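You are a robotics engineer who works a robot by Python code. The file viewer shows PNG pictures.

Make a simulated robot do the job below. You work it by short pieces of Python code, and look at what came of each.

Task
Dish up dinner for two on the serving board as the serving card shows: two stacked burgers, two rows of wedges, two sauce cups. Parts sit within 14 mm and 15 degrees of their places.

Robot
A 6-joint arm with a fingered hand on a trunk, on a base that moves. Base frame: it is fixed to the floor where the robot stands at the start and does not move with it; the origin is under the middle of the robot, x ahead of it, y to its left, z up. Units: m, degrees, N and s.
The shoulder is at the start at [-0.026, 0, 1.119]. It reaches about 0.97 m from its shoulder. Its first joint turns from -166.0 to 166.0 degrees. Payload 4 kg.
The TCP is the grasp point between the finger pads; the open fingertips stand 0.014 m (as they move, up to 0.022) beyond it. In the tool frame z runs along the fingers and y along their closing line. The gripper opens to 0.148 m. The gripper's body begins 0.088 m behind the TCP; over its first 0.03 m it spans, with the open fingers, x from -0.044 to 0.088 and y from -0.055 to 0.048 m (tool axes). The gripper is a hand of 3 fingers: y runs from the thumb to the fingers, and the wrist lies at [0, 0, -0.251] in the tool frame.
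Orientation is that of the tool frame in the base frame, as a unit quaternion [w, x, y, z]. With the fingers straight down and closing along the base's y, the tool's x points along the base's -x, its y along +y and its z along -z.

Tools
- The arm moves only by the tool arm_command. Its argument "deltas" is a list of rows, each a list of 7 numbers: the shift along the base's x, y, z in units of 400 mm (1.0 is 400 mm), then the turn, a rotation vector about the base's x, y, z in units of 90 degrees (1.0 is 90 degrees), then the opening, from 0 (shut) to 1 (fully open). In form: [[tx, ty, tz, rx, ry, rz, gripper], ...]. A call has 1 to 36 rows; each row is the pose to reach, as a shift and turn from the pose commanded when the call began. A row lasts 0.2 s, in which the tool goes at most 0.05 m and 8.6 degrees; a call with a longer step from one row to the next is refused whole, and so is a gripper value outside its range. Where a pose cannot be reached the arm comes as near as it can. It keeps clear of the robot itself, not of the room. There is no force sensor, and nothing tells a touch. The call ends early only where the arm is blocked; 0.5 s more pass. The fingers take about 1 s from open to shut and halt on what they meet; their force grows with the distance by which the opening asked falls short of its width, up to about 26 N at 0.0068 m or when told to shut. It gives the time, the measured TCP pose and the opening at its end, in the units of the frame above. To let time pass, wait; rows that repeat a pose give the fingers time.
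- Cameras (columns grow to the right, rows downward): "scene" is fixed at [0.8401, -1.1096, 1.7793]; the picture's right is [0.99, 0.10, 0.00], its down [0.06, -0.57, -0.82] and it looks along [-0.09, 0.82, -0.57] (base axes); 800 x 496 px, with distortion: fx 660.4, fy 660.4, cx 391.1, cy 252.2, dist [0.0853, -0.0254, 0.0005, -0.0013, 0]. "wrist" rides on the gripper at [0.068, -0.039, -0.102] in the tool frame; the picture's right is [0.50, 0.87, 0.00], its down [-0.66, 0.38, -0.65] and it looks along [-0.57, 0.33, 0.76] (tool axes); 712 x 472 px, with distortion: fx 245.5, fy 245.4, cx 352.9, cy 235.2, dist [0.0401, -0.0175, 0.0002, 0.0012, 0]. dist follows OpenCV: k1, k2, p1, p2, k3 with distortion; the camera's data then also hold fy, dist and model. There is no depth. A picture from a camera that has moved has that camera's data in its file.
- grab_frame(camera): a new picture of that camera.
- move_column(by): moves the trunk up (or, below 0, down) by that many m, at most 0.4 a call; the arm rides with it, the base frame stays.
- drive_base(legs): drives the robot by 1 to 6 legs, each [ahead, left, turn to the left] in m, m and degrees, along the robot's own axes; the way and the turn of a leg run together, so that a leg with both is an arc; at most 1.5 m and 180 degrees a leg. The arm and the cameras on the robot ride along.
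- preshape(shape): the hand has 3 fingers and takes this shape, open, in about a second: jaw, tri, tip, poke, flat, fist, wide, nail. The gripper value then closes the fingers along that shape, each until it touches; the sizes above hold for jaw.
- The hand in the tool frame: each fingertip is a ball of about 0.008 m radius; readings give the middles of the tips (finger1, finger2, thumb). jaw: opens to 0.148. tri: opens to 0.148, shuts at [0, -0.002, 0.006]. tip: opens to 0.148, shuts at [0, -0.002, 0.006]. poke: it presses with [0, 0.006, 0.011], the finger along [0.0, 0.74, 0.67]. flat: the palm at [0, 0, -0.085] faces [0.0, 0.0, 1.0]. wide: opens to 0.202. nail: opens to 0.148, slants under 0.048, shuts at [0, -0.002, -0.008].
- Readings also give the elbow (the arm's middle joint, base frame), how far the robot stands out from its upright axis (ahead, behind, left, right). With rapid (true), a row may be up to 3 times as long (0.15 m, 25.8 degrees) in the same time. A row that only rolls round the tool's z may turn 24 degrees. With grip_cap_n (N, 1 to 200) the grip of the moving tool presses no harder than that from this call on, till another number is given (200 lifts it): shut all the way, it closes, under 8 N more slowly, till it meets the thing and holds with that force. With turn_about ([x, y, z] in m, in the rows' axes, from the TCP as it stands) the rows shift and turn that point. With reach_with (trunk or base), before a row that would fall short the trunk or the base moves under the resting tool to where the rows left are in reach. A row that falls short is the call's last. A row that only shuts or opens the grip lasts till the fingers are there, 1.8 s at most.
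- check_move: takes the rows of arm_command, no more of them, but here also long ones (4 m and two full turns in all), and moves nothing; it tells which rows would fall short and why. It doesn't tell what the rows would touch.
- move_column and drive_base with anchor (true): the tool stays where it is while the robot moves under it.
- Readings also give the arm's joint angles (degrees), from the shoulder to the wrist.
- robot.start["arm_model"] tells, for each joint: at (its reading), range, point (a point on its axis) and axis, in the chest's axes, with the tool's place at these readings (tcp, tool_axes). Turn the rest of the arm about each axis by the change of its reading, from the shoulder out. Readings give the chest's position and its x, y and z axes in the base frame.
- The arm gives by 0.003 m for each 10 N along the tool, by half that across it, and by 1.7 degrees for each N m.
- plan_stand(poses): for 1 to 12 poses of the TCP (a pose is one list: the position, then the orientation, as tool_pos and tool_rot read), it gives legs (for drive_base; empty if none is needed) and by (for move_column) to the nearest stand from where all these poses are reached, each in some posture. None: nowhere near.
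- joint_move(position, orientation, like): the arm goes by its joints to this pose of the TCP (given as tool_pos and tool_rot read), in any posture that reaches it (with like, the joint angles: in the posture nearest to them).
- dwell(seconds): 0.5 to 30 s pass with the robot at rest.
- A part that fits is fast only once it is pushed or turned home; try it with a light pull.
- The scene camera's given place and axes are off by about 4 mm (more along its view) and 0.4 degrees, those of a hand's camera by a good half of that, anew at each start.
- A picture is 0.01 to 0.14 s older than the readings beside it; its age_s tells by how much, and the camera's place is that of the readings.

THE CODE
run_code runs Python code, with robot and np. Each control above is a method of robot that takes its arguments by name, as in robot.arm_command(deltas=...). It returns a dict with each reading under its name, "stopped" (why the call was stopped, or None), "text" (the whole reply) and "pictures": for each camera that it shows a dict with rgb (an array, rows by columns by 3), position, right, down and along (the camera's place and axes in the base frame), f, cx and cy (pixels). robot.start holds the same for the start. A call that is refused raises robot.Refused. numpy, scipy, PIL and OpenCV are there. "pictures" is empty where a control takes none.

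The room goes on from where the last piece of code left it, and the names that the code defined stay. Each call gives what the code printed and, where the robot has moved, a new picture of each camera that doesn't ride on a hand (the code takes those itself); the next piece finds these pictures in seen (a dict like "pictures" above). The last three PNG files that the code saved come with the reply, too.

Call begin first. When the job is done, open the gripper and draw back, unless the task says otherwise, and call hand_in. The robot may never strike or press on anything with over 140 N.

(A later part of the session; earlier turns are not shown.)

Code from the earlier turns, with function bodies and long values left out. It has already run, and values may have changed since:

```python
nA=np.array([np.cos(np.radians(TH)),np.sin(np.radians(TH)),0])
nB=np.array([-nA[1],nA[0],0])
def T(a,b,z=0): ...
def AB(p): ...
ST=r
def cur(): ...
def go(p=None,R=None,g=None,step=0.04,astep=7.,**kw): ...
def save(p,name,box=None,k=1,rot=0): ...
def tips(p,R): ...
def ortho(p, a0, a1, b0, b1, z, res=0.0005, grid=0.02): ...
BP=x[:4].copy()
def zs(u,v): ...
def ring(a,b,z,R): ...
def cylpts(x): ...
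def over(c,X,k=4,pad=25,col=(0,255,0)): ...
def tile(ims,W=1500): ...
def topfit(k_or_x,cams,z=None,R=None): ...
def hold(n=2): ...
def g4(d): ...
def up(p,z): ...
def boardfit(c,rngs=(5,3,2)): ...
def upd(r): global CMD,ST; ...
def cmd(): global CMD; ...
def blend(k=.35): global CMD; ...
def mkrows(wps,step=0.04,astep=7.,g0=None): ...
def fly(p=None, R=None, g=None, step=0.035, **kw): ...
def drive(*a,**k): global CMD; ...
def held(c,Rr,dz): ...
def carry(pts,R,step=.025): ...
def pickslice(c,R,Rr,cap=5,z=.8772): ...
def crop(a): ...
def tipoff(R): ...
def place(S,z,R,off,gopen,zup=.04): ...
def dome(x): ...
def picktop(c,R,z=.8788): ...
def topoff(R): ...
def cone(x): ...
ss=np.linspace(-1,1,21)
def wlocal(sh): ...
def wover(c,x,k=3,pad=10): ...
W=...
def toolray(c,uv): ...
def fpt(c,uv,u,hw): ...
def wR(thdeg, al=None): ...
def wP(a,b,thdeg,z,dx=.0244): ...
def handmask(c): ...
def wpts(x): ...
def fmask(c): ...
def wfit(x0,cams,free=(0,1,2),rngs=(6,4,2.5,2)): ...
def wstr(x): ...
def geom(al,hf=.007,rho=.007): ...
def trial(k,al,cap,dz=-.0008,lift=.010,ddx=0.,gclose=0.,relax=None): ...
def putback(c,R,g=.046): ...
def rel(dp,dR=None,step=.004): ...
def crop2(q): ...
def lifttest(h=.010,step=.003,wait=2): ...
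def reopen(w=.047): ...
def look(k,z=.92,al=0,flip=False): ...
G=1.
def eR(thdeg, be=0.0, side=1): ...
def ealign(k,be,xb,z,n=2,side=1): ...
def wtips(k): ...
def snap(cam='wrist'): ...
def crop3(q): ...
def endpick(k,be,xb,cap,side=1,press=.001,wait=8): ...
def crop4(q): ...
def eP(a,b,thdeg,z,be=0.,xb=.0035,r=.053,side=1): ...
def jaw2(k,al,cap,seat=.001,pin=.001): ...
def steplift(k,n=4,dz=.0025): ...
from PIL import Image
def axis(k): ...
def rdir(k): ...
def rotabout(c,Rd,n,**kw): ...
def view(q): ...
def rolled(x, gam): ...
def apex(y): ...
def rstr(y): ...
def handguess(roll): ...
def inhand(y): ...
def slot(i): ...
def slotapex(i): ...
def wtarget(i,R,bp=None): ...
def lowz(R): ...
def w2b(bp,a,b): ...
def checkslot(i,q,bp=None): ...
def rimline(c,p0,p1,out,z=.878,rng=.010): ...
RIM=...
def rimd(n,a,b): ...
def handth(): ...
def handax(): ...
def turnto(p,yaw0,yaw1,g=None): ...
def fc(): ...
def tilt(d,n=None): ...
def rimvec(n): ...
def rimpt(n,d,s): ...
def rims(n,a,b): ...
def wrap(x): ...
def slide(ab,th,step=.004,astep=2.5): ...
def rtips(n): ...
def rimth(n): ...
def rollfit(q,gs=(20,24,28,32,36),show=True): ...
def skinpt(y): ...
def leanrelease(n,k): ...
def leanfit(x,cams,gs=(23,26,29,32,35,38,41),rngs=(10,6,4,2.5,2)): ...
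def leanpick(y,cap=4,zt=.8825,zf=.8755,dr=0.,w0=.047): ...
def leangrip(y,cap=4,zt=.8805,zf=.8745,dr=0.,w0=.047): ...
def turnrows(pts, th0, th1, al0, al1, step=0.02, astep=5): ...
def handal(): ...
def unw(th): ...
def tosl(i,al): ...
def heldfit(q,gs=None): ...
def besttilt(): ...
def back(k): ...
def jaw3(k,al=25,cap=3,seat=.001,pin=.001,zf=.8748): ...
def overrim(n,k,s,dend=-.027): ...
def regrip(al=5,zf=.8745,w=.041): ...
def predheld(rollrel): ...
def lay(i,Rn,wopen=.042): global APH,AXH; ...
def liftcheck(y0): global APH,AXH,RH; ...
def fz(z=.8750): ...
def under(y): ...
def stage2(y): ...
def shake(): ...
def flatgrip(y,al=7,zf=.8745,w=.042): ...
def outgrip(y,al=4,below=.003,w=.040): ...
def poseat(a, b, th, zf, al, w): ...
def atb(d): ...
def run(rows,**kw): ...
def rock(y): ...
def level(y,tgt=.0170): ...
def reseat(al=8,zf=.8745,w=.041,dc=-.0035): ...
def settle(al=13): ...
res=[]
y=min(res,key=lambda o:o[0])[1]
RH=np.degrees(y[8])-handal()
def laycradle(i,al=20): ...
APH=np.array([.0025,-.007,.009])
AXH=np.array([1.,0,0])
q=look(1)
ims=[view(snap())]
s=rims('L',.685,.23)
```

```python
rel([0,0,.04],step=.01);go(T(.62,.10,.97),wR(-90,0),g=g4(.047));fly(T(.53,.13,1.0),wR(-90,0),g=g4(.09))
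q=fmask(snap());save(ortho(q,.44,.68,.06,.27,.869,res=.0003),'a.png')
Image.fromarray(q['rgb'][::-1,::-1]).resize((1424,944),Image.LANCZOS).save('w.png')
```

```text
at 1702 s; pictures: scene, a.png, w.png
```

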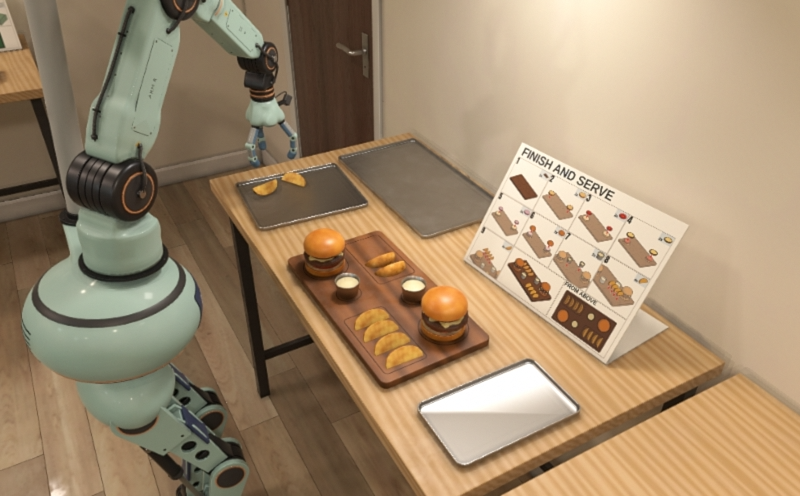

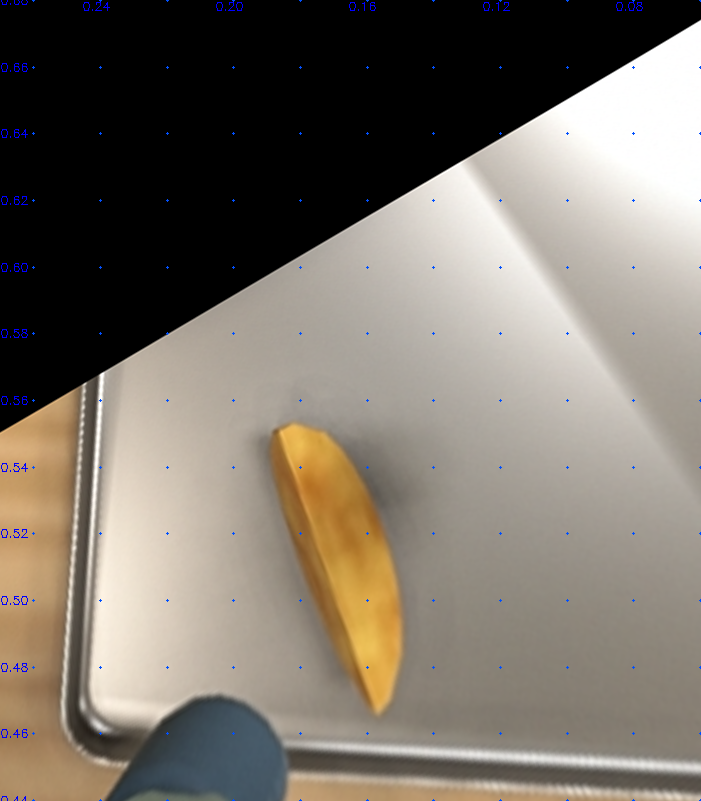

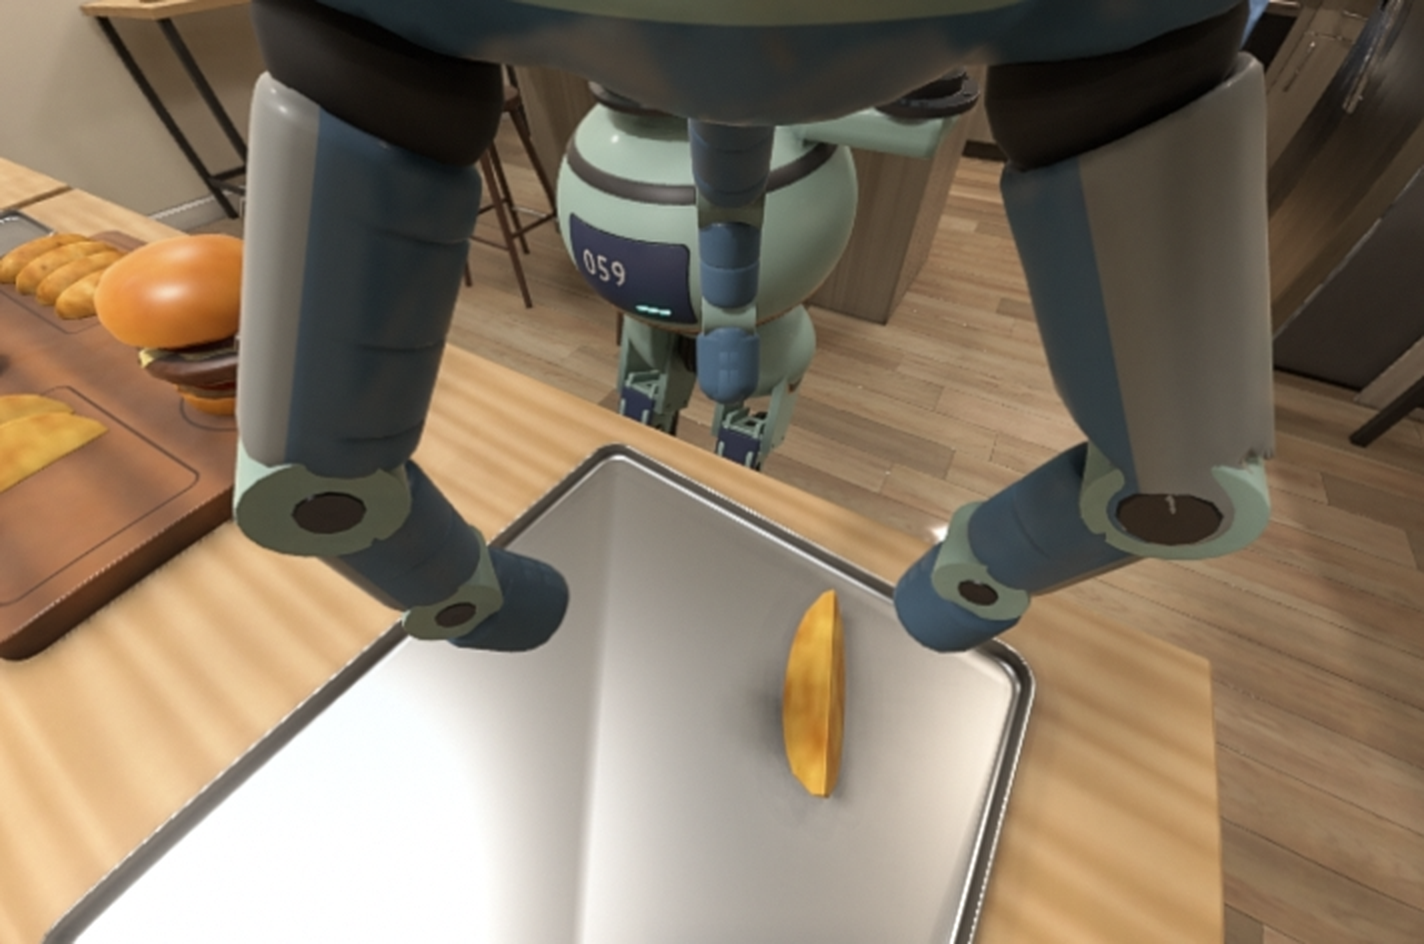

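```python
def boat(a,b,th):
    g=np.radians(115);d=.015*(1-np.cos(g));return np.r_[a-d*np.cos(th),b-d*np.sin(th),th,.869+.0297-.015*np.sin(g),W[8][4:8],g,0.]
y,e=wfit(boat(.52,.170,np.radians(-70)),[q],free=(0,1,2),rngs=(12,8,5,3,2));print(rstr(y),e)
ap=apex(y);th=np.degrees(y[2])
fly(wP(ap[0],ap[1],th,.945,.01),wR(th,0),g=g4(.047));q=fmask(snap());y,e=wfit(y,[q],free=(0,1,2),rngs=(8,5,3,2));print(rstr(y),e)
save(wover(q,y,k=4,pad=30),'b.png')
```

```text
apex [0.5201 0.1693 0.8987] th -70.9 roll 115.0 pitch 0.0 skin z 0.8715 0.6972867187520714
apex [0.5171 0.1709 0.8987] th -69.3 roll 115.0 pitch 0.0 skin z 0.8715 0.36842478196631945
at 1704 s; pictures: scene, b.png
```

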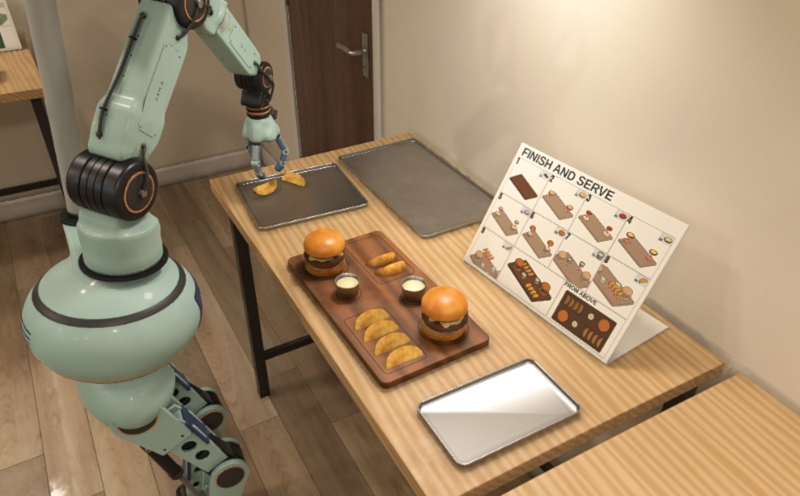

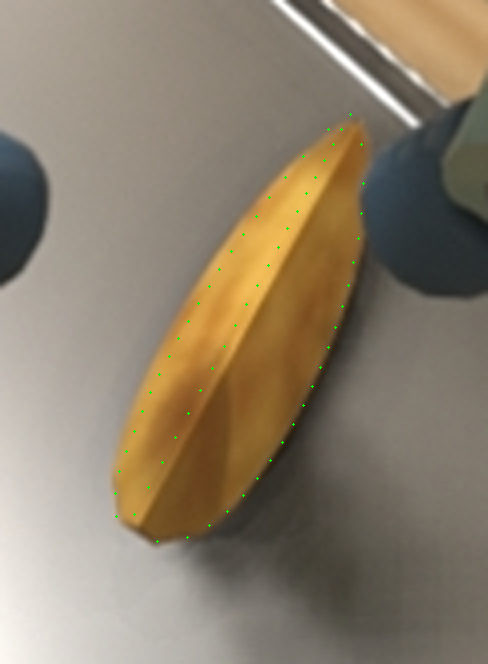

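```python
ap=apex(y);th=np.degrees(y[2]);rd=np.cos(y[2])*nA+np.sin(y[2])*nB
R=wR(th,15);f=np.array([0,.014,.006]);c=T(ap[0],ap[1],.897)+rd*.015-R.apply(f)
fly(up(c,.925),R,g=g4(.040),step=.01);fly(c,R,step=.005);ims=[view(snap())]
for d in (.018,.012,.012):
    rel(-rd*d,step=.002);hold(2);ims.append(view(snap()))
rel(-rd*.004+[0,0,.02],step=.003);hold(2);ims.append(view(snap()))
save(tile(ims,900),'a.png',k=1.8)
```

```text
at 1717 s; pictures: scene, a.png
```

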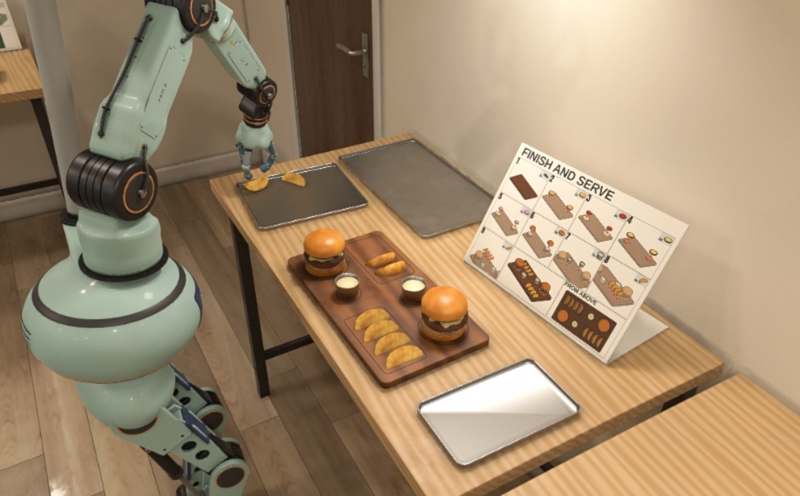

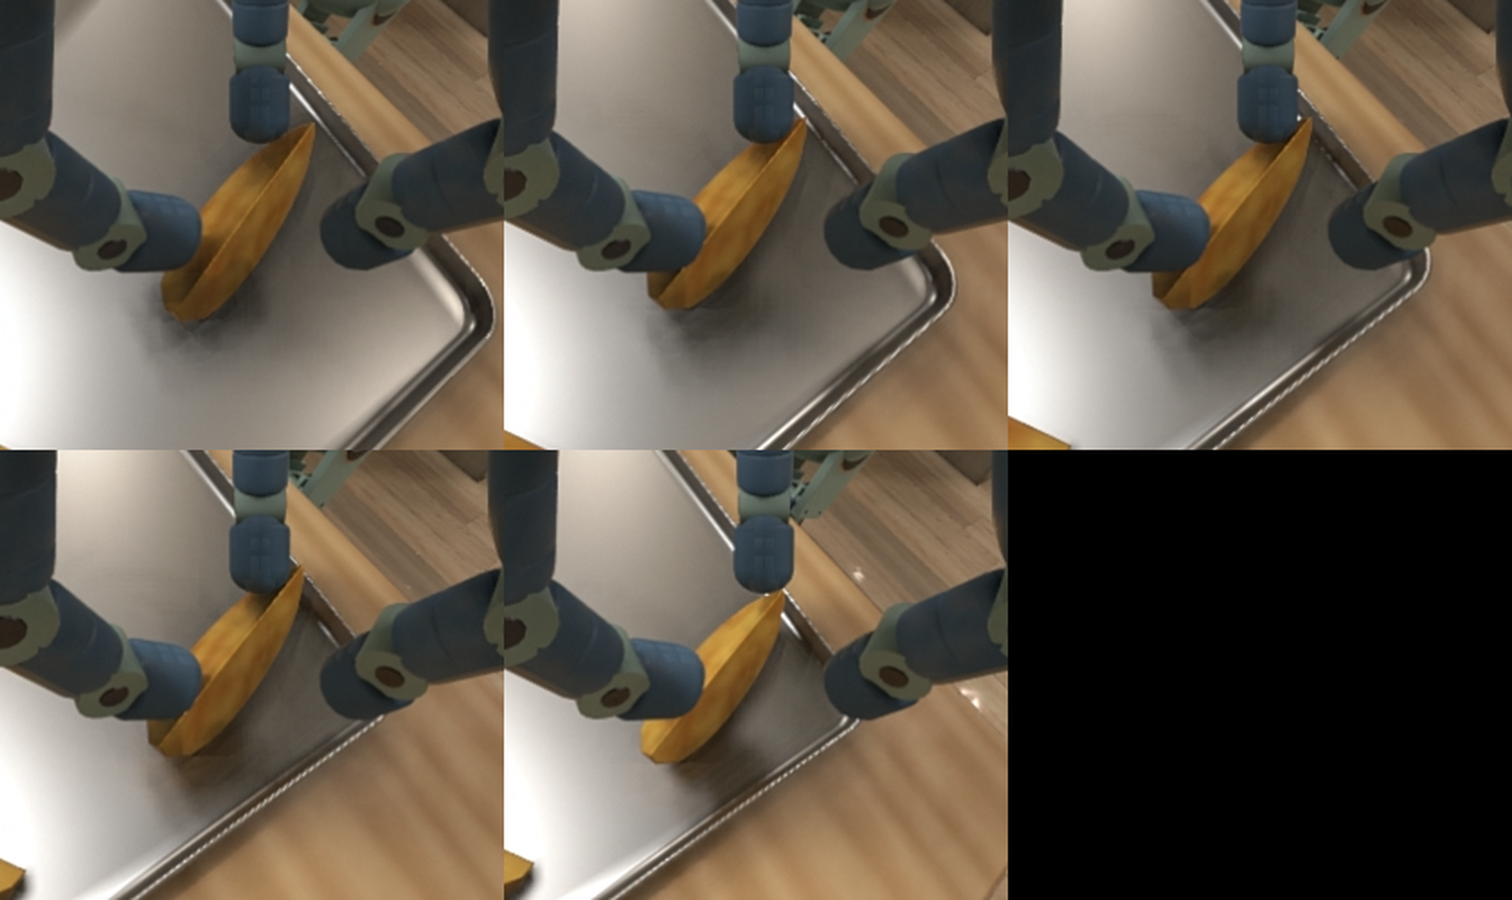

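```python
a0=ap[:2]-.034*np.array([np.cos(y[2]),np.sin(y[2])])
fly(wP(a0[0],a0[1],th,.945,.01),wR(th,0),g=g4(.047));q=fmask(snap())
res=[]
for d in (0,.005,-.005):
    try: res.append(wfit(boat(a0[0]+d*np.cos(y[2]),a0[1]+d*np.sin(y[2]),y[2]),[q],free=(0,1,2),rngs=(12,8,5,3,2)))
    except ValueError: pass
y,e=min(res,key=lambda o:o[1]);print(rstr(y),e)
# rotate about the apex for the roll
def boat2(ap,th,gd):
    g=np.radians(gd);d=.015*(1-np.cos(g));return np.r_[ap[0]-d*np.cos(th),ap[1]-d*np.sin(th),th,.869+.0297-.015*np.sin(g),W[8][4:8],g,0.]
for gd in (105,110,115,120,125):
    y2,e2=wfit(boat2(apex(y),y[2],gd),[q],free=(0,1,2,9),rngs=(6,4,3,2));print(rstr(y2),round(e2,2))
    if e2<e: y,e=y2,e2
save(wover(q,y,k=4,pad=30),'b.png');save(ortho(q,.44,.58,.15,.27,.8987,res=.0002,grid=.01),'a.png')
```

```text
apex [0.5047 0.2037 0.8987] th -70.1 roll 115.0 pitch 0.0 skin z 0.8715 0.44230341923079325
apex [0.5027 0.2064 0.8987] th -72.8 roll 105.0 pitch -5.1 skin z 0.8697 0.24
apex [0.5062 0.2052 0.8987] th -67.4 roll 110.0 pitch 7.6 skin z 0.8705 0.25
apex [0.5075 0.2036 0.8987] th -67.2 roll 115.0 pitch 9.5 skin z 0.8715 0.65
apex [0.5055 0.2022 0.8987] th -69.3 roll 120.0 pitch 0.4 skin z 0.8727 0.42
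apex [0.5039 0.202  0.8987] th -72.1 roll 125.0 pitch -9.0 skin z 0.8741 0.47
at 1718 s; pictures: scene, b.png, a.png
```

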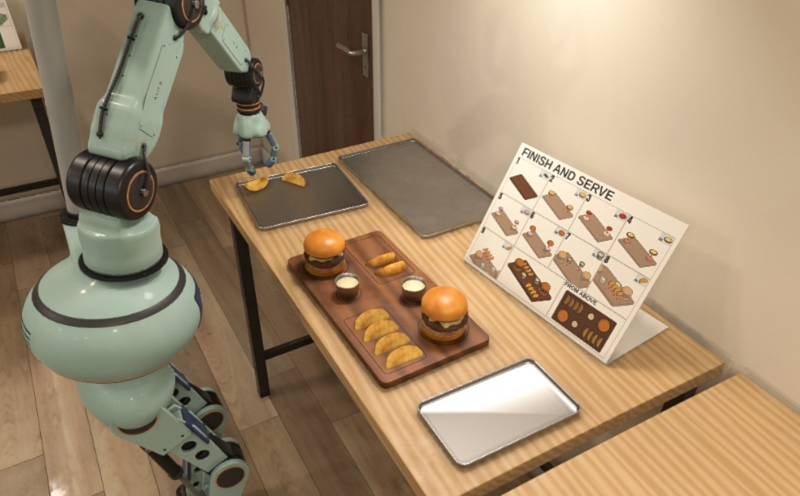

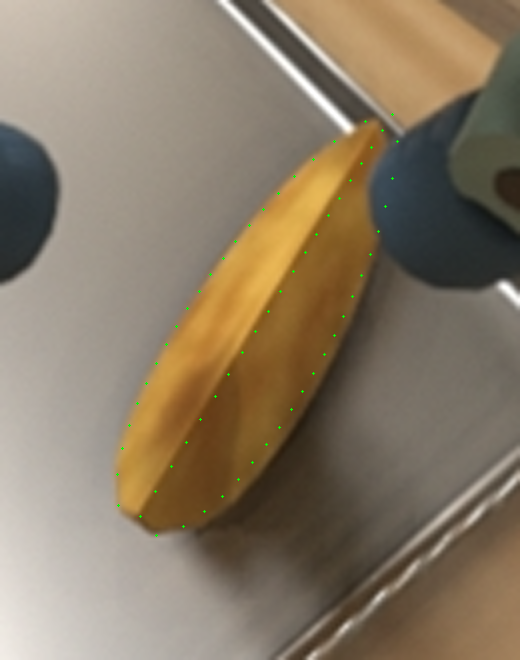

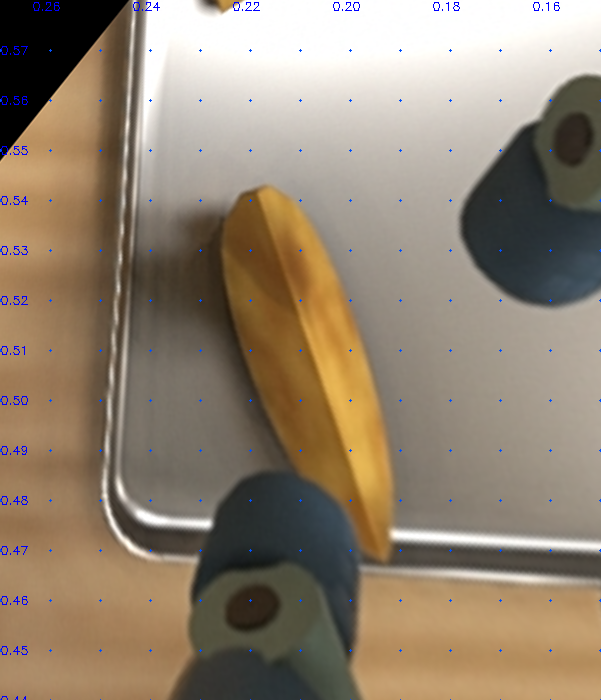

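```python
th=-71.7;rd=np.cos(np.radians(th))*nA+np.sin(np.radians(th))*nB
R=wR(th,12);f=np.array([0,.009,.006]);c=T(.505,.2062,.9020)-rd*.001-R.apply(f)
fly(up(c,c[2]+.02),R,g=g4(.020),step=.01);fly(up(c,c[2]+.006),R,step=.004);c=c+np.clip(up(c,c[2]+.006)-cur()[0],-.0015,.0015);ims=[view(snap())]
go(c,R,step=.0015);hold(2);ims.append(view(snap()));print(AB(tips(*cur())).round(4).tolist(),(cur()[0]-c).round(4))
def arc(psi):
    if psi<=25: return .0297*np.radians(psi),0.
    t=np.radians(psi-25);return .0297*(np.radians(25)+np.sin(t)),.0297*(np.cos(t)-1)
for p0,p1 in ((0,20),(20,40),(40,60)):
    run([(c+rd*arc(p)[0]+[0,0,arc(p)[1]],R,G) for p in np.linspace(p0,p1,7)[1:]]);hold(2);ims.append(view(snap()));print(AB(tips(*cur())).round(4).tolist())
save(tile(ims,900),'a.png',k=1.8)
```

```text
[[0.5204, 0.2123, 0.9023], [0.4895, 0.2024, 0.9028], [0.4966, 0.2326, 0.9076]] [-0.0005  0.0001  0.0003]
[[0.5242, 0.2024, 0.9011], [0.4934, 0.1925, 0.9016], [0.5004, 0.2227, 0.9064]]
[[0.5282, 0.1921, 0.9005], [0.4974, 0.1821, 0.9009], [0.5043, 0.2123, 0.9057]]
[[0.5312, 0.1855, 0.8975], [0.5004, 0.1755, 0.8979], [0.5073, 0.2058, 0.9027]]
at 1730 s; pictures: scene, a.png
```

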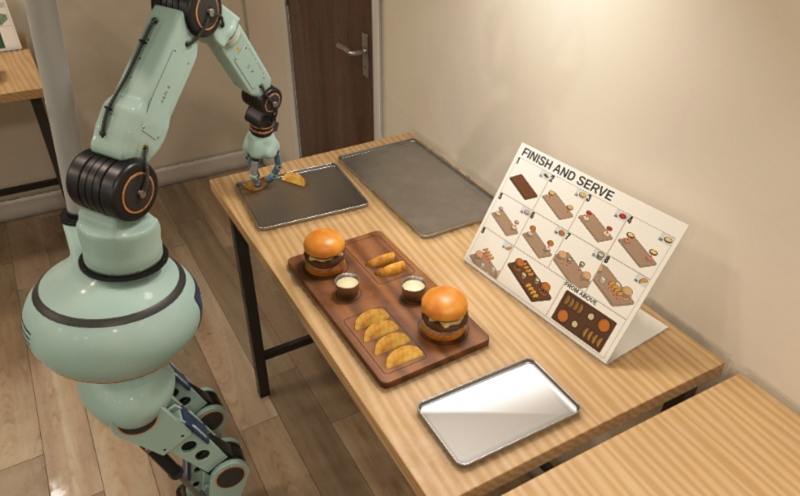

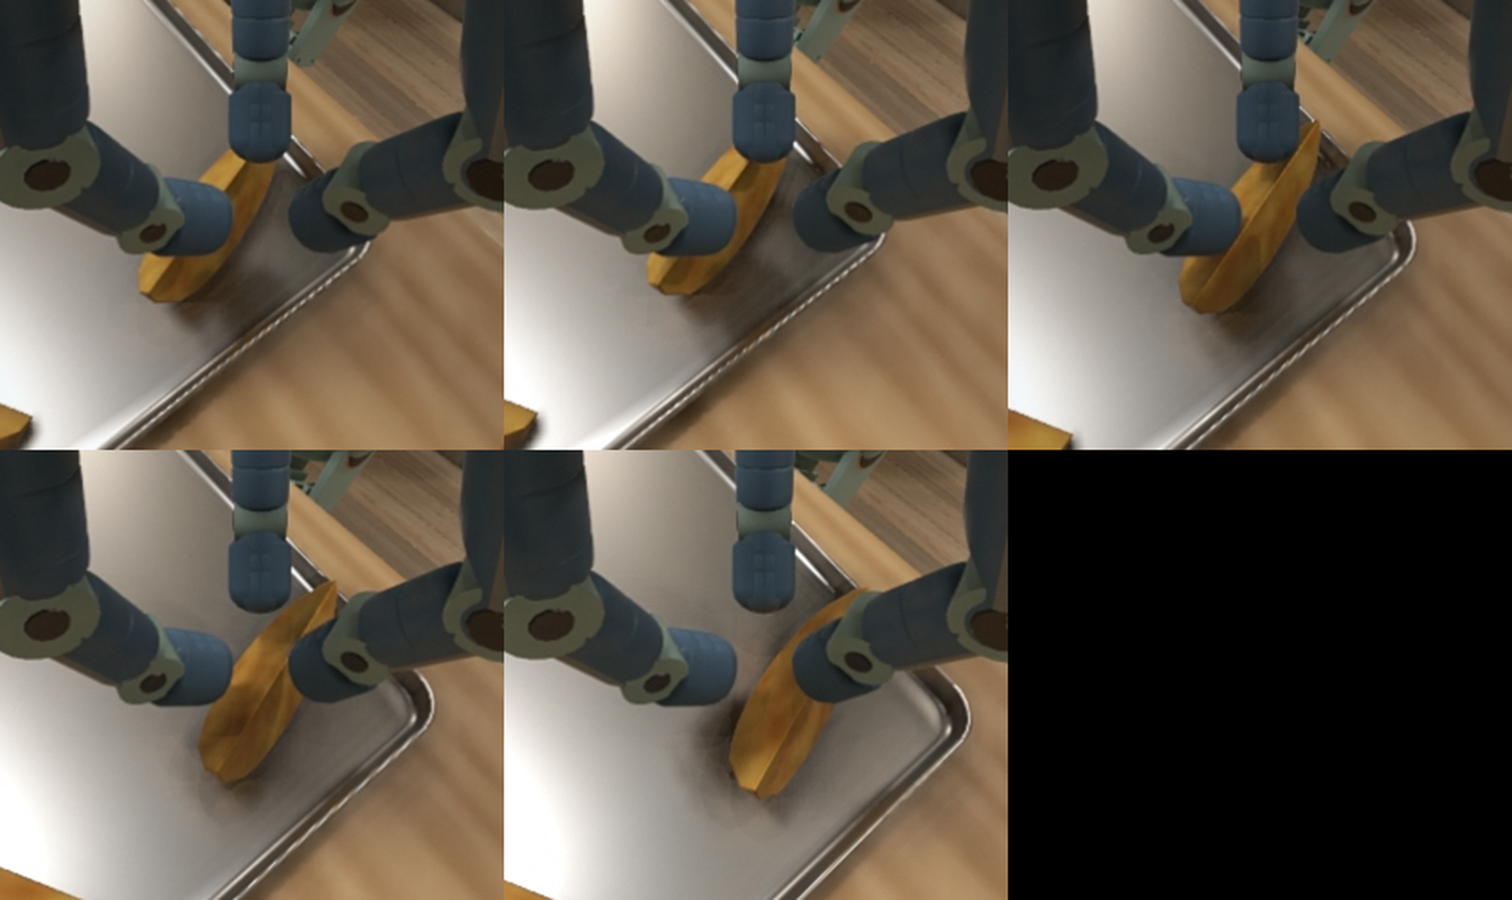

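```python
rel([0,0,.002],step=.002);t=tips(*cur())[2];d=(T(.505,.2062,0)-t)@rd-.0012;rel(rd*d,step=.002);hold(2);ims=[view(snap())];print(AB(tips(*cur())[2]).round(4))
for i in range(5):
    rel([0,0,-.0012],step=.002);hold(2);ims.append(view(snap()));lag=cur()[0]-cmd()[0];print(AB(tips(*cur())[2]).round(4),lag.round(4),ST['fingertips'][2])
    if lag[2]>.0018: break
save(tile(ims,900),'a.png',k=1.8)
```

```text
[0.5048 0.2082 0.9052]
[0.5071 0.2079 0.9035] [0.0012 0.0017 0.0008] [-0.0005, -0.0181, 0.0057]
[0.5049 0.2065 0.9006] [ 0.0002 -0.0006 -0.0009] [-0.0005, -0.0181, 0.0057]
[0.5053 0.2062 0.9009] [ 0.0007 -0.0007  0.0006] [-0.0005, -0.0181, 0.0057]
[0.5051 0.2071 0.8988] [-0.     -0.     -0.0003] [-0.0005, -0.0181, 0.0057]
[0.5056 0.2079 0.8985] [-0.      0.0009  0.0006] [-0.0005, -0.0181, 0.0057]
at 1737 s; pictures: scene, a.png
```

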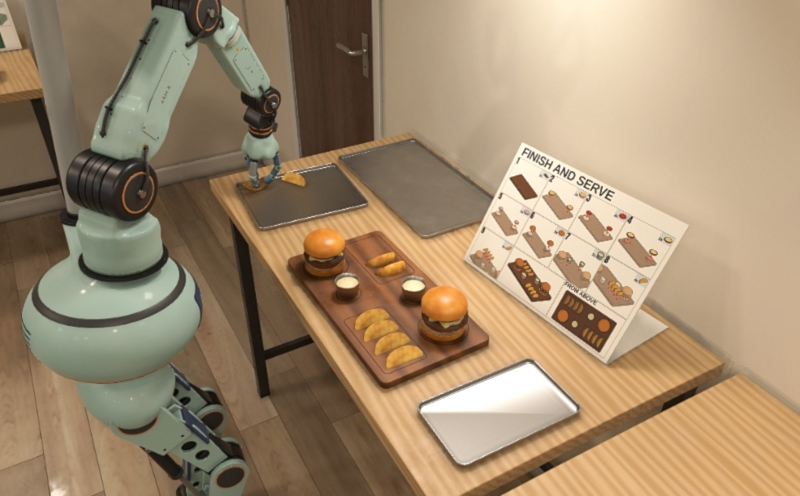

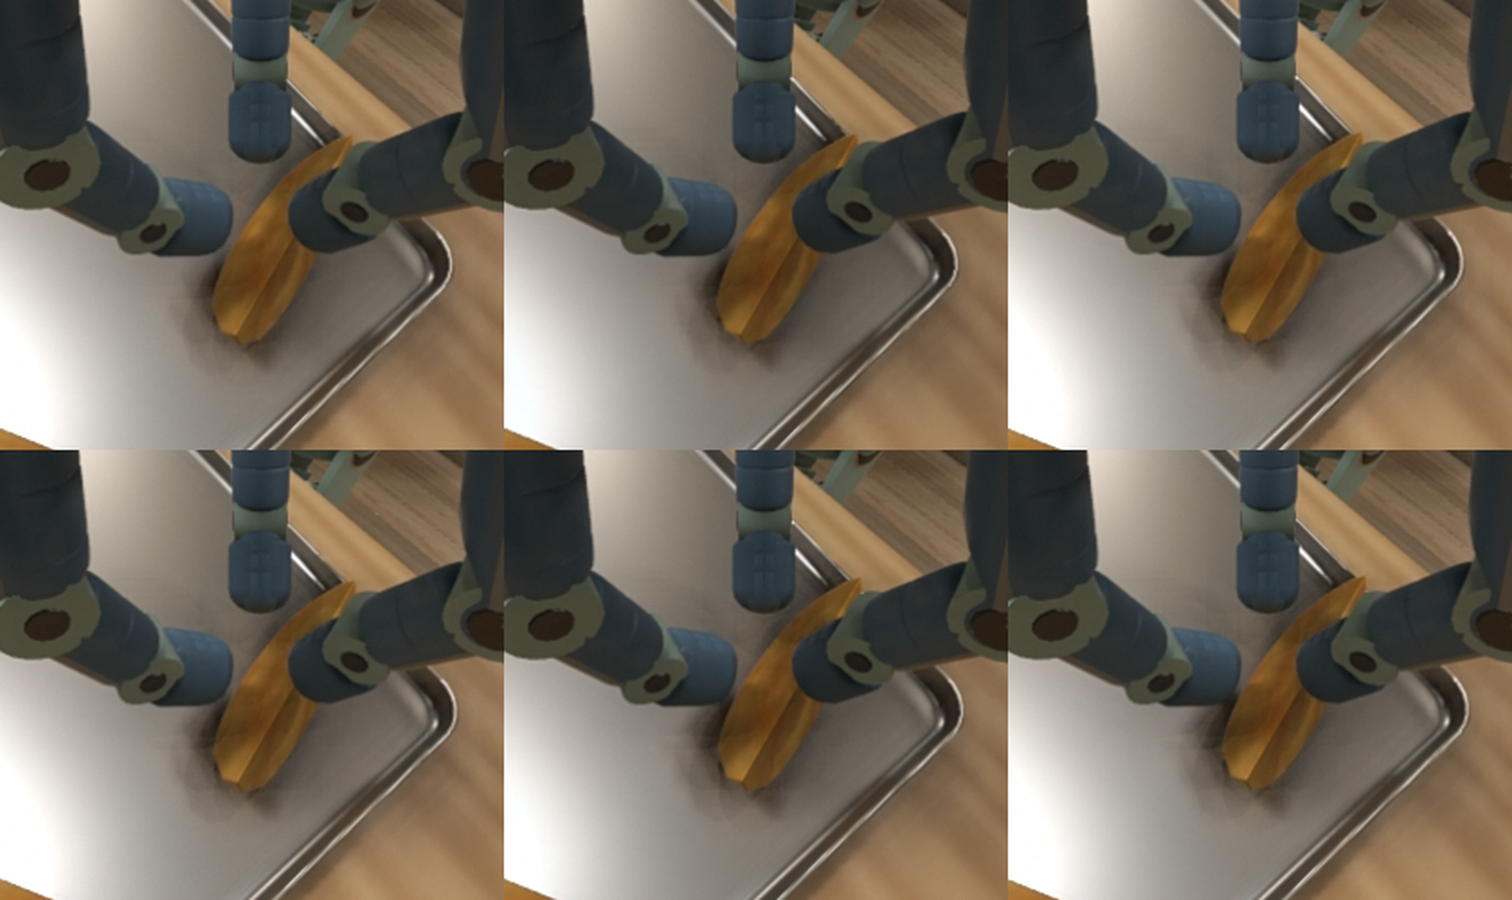

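```python
q2=fmask(snap())
for gd in (105,115,125):
    y2,e2=wfit(boat2([.505,.2062],np.radians(-71.7),gd),[q,q2],free=(0,1,2,3,8,9),rngs=(8,6,4,3,2));print(rstr(y2),round(e2,2))
y2,e2=wfit(boat2([.505,.2062],np.radians(-71.7),115),[q,q2],free=(0,1,2,3,8,9),rngs=(8,6,4,3,2))
tp=tips(*cur());im=over(q2,np.vstack([wpts(y2)[:len(ss)],tp]).repeat(2,0),k=4,pad=40)[::-1,::-1]
save(tile([wover(q,y2,k=4,pad=30),im]),'b.png');print(AB(tp))
```

```text
apex [0.505  0.2048 0.8974] th -69.4 roll 109.3 pitch 2.4 skin z 0.8691 0.52
apex [0.5045 0.2056 0.8989] th -70.3 roll 107.8 pitch 0.4 skin z 0.8703 0.59
apex [0.5051 0.2047 0.8975] th -69.4 roll 109.4 pitch 2.5 skin z 0.8692 0.49
[[0.52952532 0.18762994 0.8932661 ]
 [0.49870253 0.17764295 0.89368531]
 [0.50562309 0.20788127 0.89850604]]
at 1737 s; pictures: b.png
```

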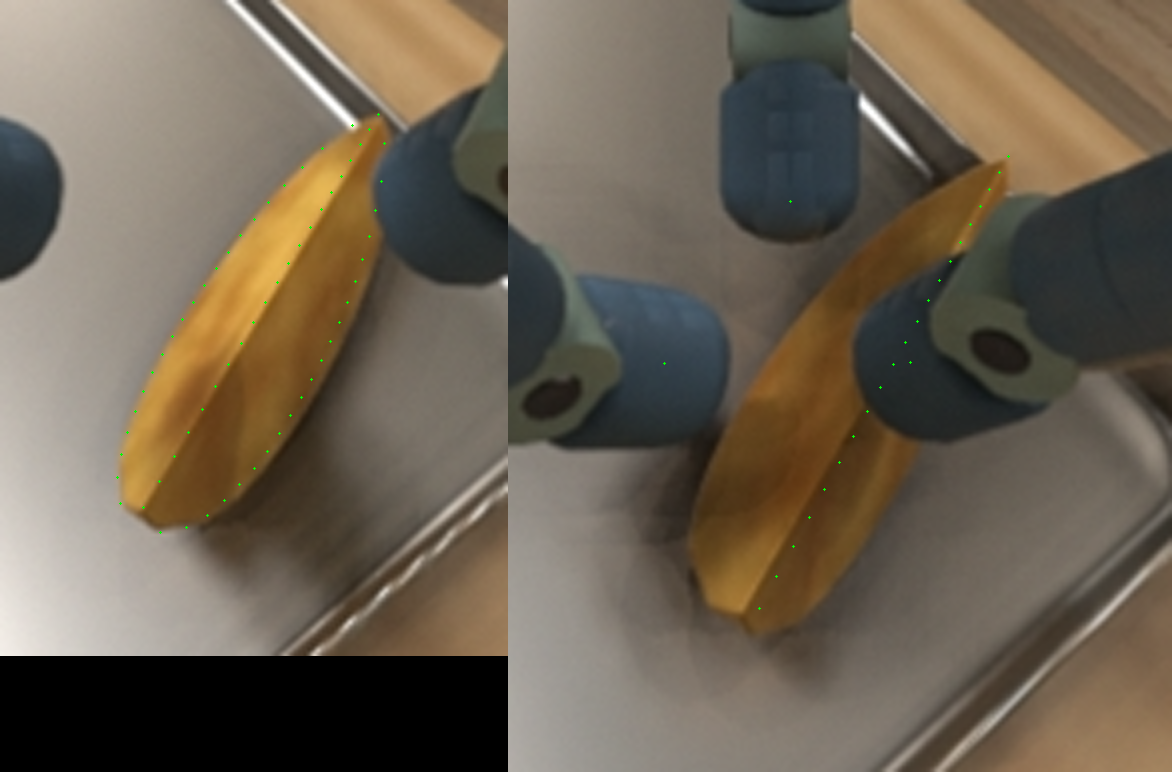

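```python
ims=[view(q2)]
for d,dz in ((.008,-.001),(.008,-.002),(.008,-.003)):
    rel(rd*d+[0,0,dz],step=.0015);hold(2);ims.append(view(snap()));print(AB(tips(*cur())[2]).round(4),(cur()[0]-cmd()[0]).round(4),ST['fingertips'][2])
save(tile(ims,900),'a.png',k=1.8)
```

```text
[0.5075 0.1997 0.899 ] [-0.0002  0.      0.0021] [-0.0005, -0.0181, 0.0057]
[0.5118 0.1939 0.8952] [0.0005 0.0007 0.0004] [0.0008, -0.0193, 0.0061]
[0.513  0.1853 0.8956] [-0.0008  0.0006  0.004 ] [0.0, -0.0178, 0.0061]
at 1743 s; pictures: scene, a.png
```

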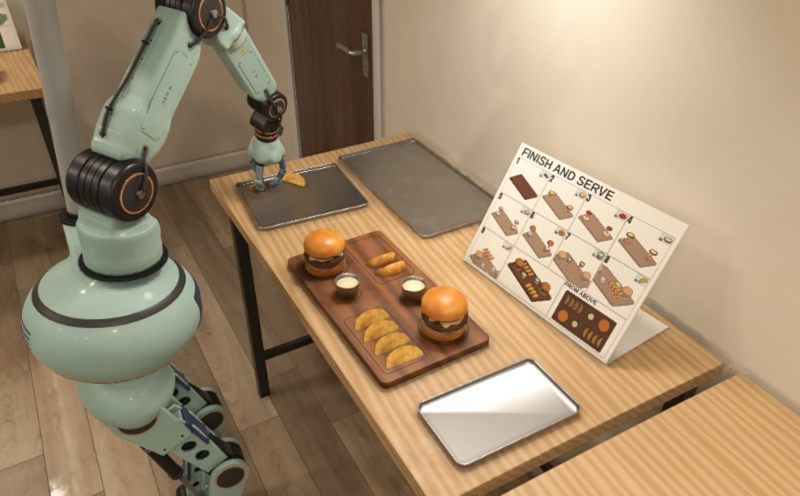

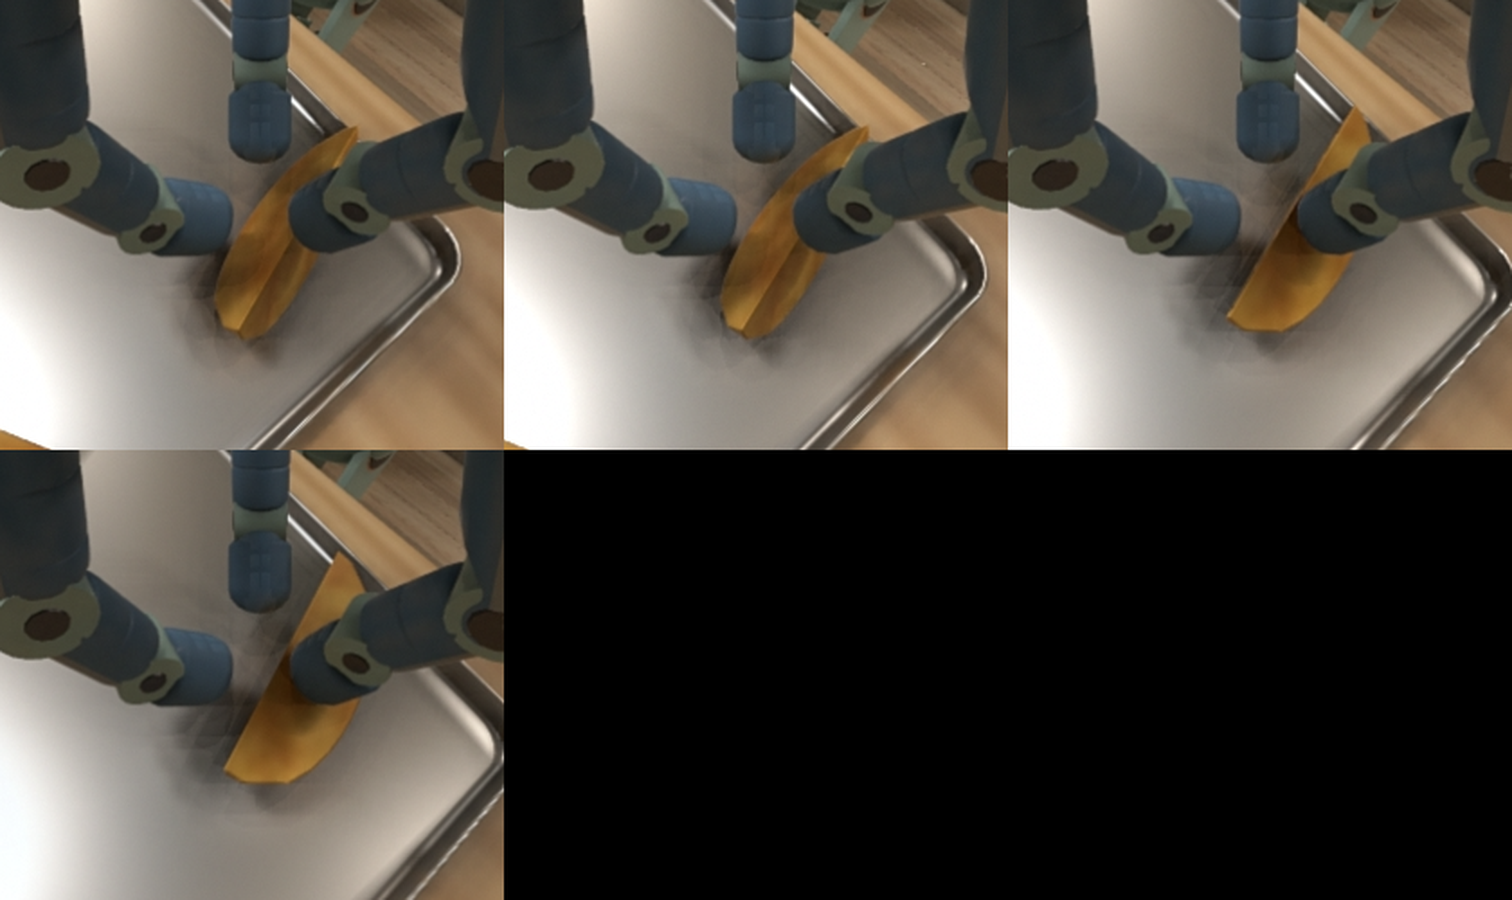

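```python
ims=[]
rel(rd*.004+[0,0,.002],step=.001);hold(2);ims.append(view(snap()));print(AB(tips(*cur())[2]).round(4),(cur()[0]-cmd()[0]).round(4))
rel(rd*.007,step=.001);hold(2);ims.append(view(snap()));print(AB(tips(*cur())[2]).round(4),(cur()[0]-cmd()[0]).round(4))
rel(rd*.004+[0,0,.012],step=.0015);hold(2);ims.append(view(snap()))
rel([0,0,.03],step=.01);hold(2);q=fmask(snap());ims.append(view(q))
save(tile(ims,900),'a.png',k=1.8)
```

```text
[0.5137 0.185  0.8973] [-0.0004  0.0011  0.0035]
[0.5182 0.1745 0.8943] [0.0007 0.0012 0.0012]
at 1752 s; pictures: scene, a.png
```

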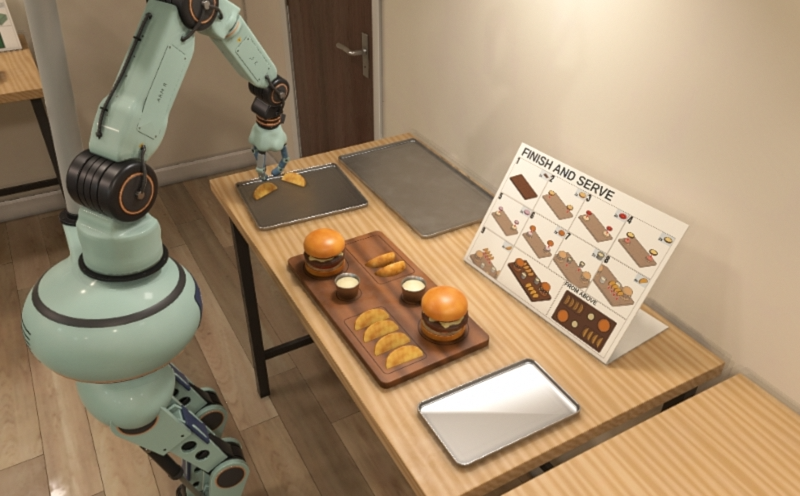

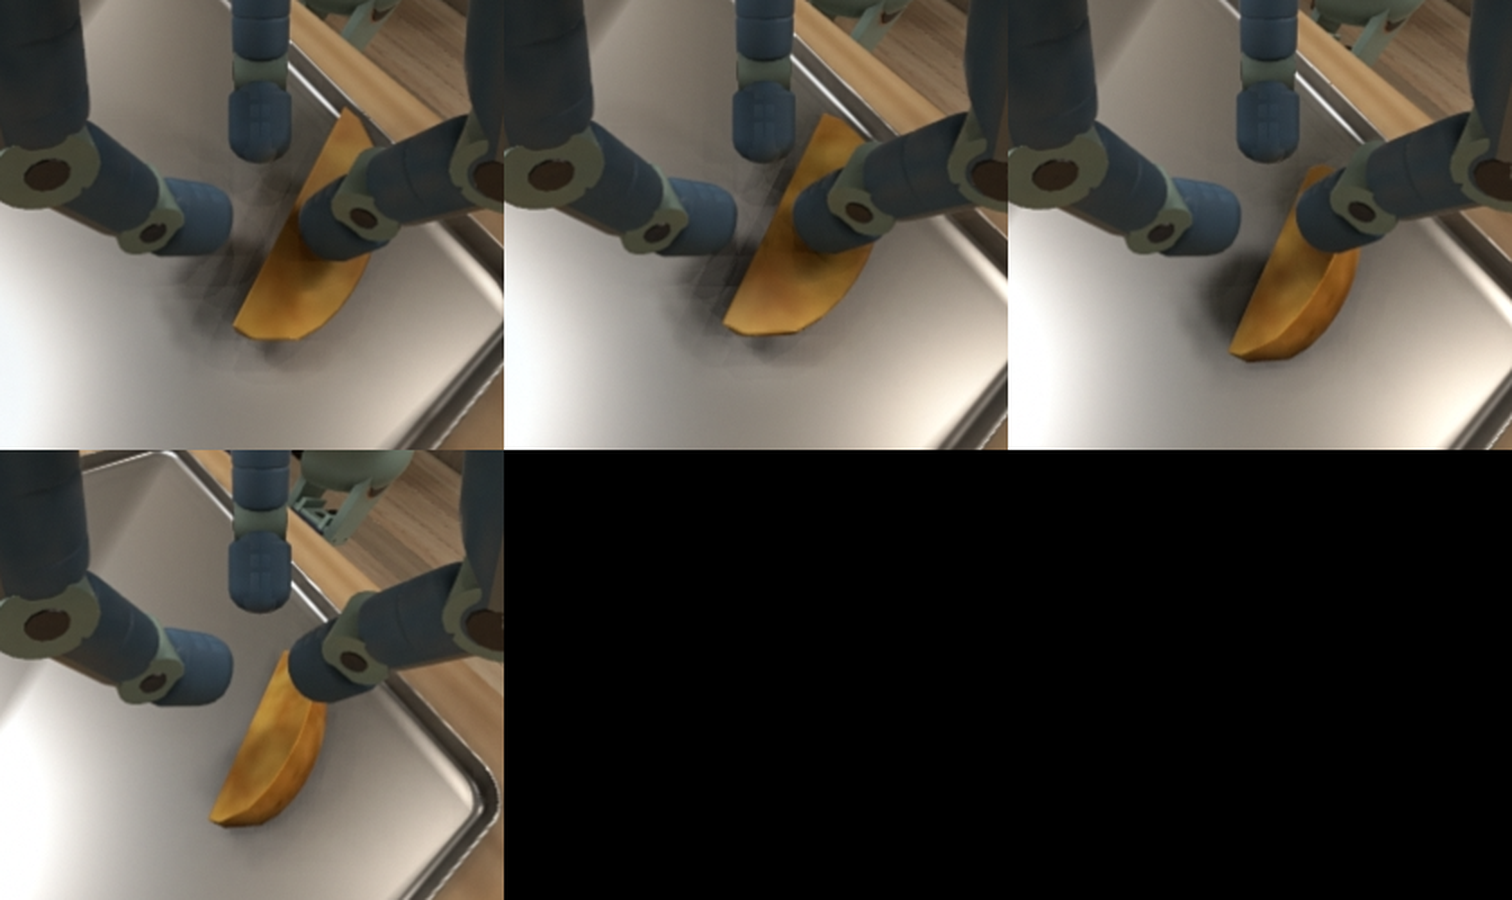

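```python
W[1],e=wfit(np.r_[.52,.16,np.radians(110),.869,W[8][4:8]],[q],rngs=(16,12,8,5,3,2));print(wstr(W[1]),e)
run(turnrows([T(.55,.10,.96),T(.61,-.01,.95)],unw(handth()),86.4,handal(),0,step=.03,astep=7))
ab=rimpt('R',.015,rims('R',.61,-.02));fly(wP(ab[0],ab[1],86.4,.925,.025),wR(86.4,0),g=g4(.047));q=fmask(snap())
r=rimline(q,(.60,-.017),(.72,-.025),(0,-1),z=.877);bb=lambda r,a:(r[1]-a*np.cos(r[0]))/np.sin(r[0]);print([(round(bb(r,a),4),round(bb(RIM['R'],a),4)) for a in (.61,.68)])
save(ortho(q,.56,.76,-.07,.04,.877,res=.0002,grid=.01),'a.png')
```

```text
[0.5188 0.1607] th 115.7 z 0.8690 [] 0.17777141806140756
n 25 out deg -93.35 d -0.0154 med 0.13
[(np.float64(-0.0203), np.float64(-0.0175)), (np.float64(-0.0244), np.float64(-0.0219))]
at 1759 s; pictures: scene, a.png
```

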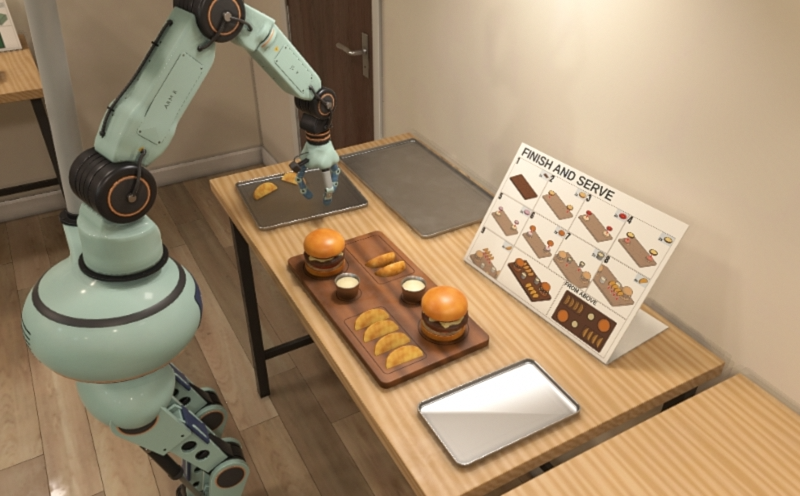

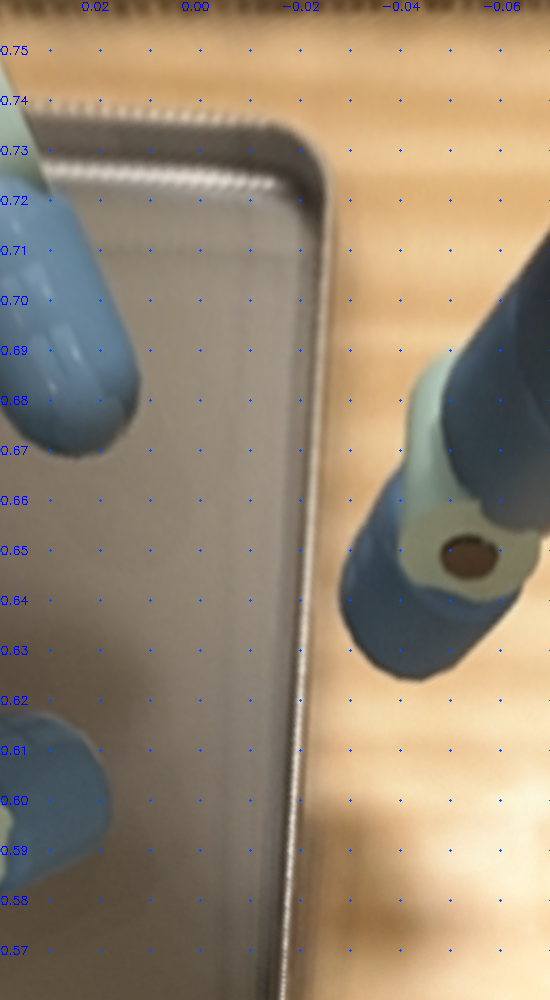

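```python
RIM['L0']=RIM['L'];RIM['L']=RIM['R']   # the working rim is now the right one
go(up(cmd()[0],.95));go(T(.52,.17,.95),wR(110,0));q=look(1);jaw3(1);ims=[view(snap())]
tilt(6);fz();ims.append(view(snap()));print(wtips(1).tolist(),ST['grip_width'])
slide((.535,.12),handth()-5);ims.append(view(snap()));print(rtips('L'))
assert .011<ST['grip_width']<.028
s=rims('L',.60,-.02)
slide(rimpt('L',-.065,s),rimth('L'));ims.append(view(snap()));print(rtips('L'))
save(tile(ims,1200),'c.png',k=1.5)
assert .011<ST['grip_width']<.028
y,q=overrim('L',1,s,dend=-.0255)
```

```text
wedge 1 [0.5184 0.1611] th 115.3 z 0.8690 [] 0.2
[[0.0455, 0.0236, 0.873], [0.0453, -0.0222, 0.873], [0.0101, 0.0005, 0.8896]]
0.0166 [[0.0056, 0.0036, 0.0064], [-0.0067, 0.0046, 0.0059], [-0.0007, -0.0253, 0.0061]]
[[0.034, 0.0072, 0.8767], [0.0332, -0.0056, 0.8753], [0.0078, -0.0003, 0.8878]] 0.0166
[[0.0353, 0.0069, 0.8774], [0.0344, -0.0059, 0.8761], [0.0104, -0.0006, 0.8913]] 0.0165
([[-0.1305, 0.5191, 0.8768], [-0.1349, 0.5312, 0.8755], [-0.1109, 0.5361, 0.8906]], 0.0164)
([[-0.0662, 0.5927, 0.8771], [-0.0653, 0.6055, 0.8758], [-0.0414, 0.6004, 0.8909]], 0.0165)
([[-0.0463, 0.5946, 0.8766], [-0.0454, 0.6074, 0.8753], [-0.0215, 0.6022, 0.8904]], 0.0163)
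([[-0.0463, 0.593, 0.876], [-0.0453, 0.6054, 0.8759], [-0.0288, 0.5999, 0.8953]], 0.0139)
([[-0.0253, 0.5934, 0.8746], [-0.0255, 0.6059, 0.8755], [-0.0079, 0.6014, 0.8942]], 0.0139)
[(23, np.float64(0.65)), (26, np.float64(0.78)), (29, np.float64(0.76)), (32, np.float64(0.72)), (35, np.float64(0.63)), (38, np.float64(0.56)), (41, np.float64(0.6))]
apex [ 0.5994 -0.0296  0.8875] th 88.8 roll 38.0 pitch 0.0 skin z 0.8690 0.012750781406545904
at 1802 s; pictures: scene, c.png, a.png, b.png
```

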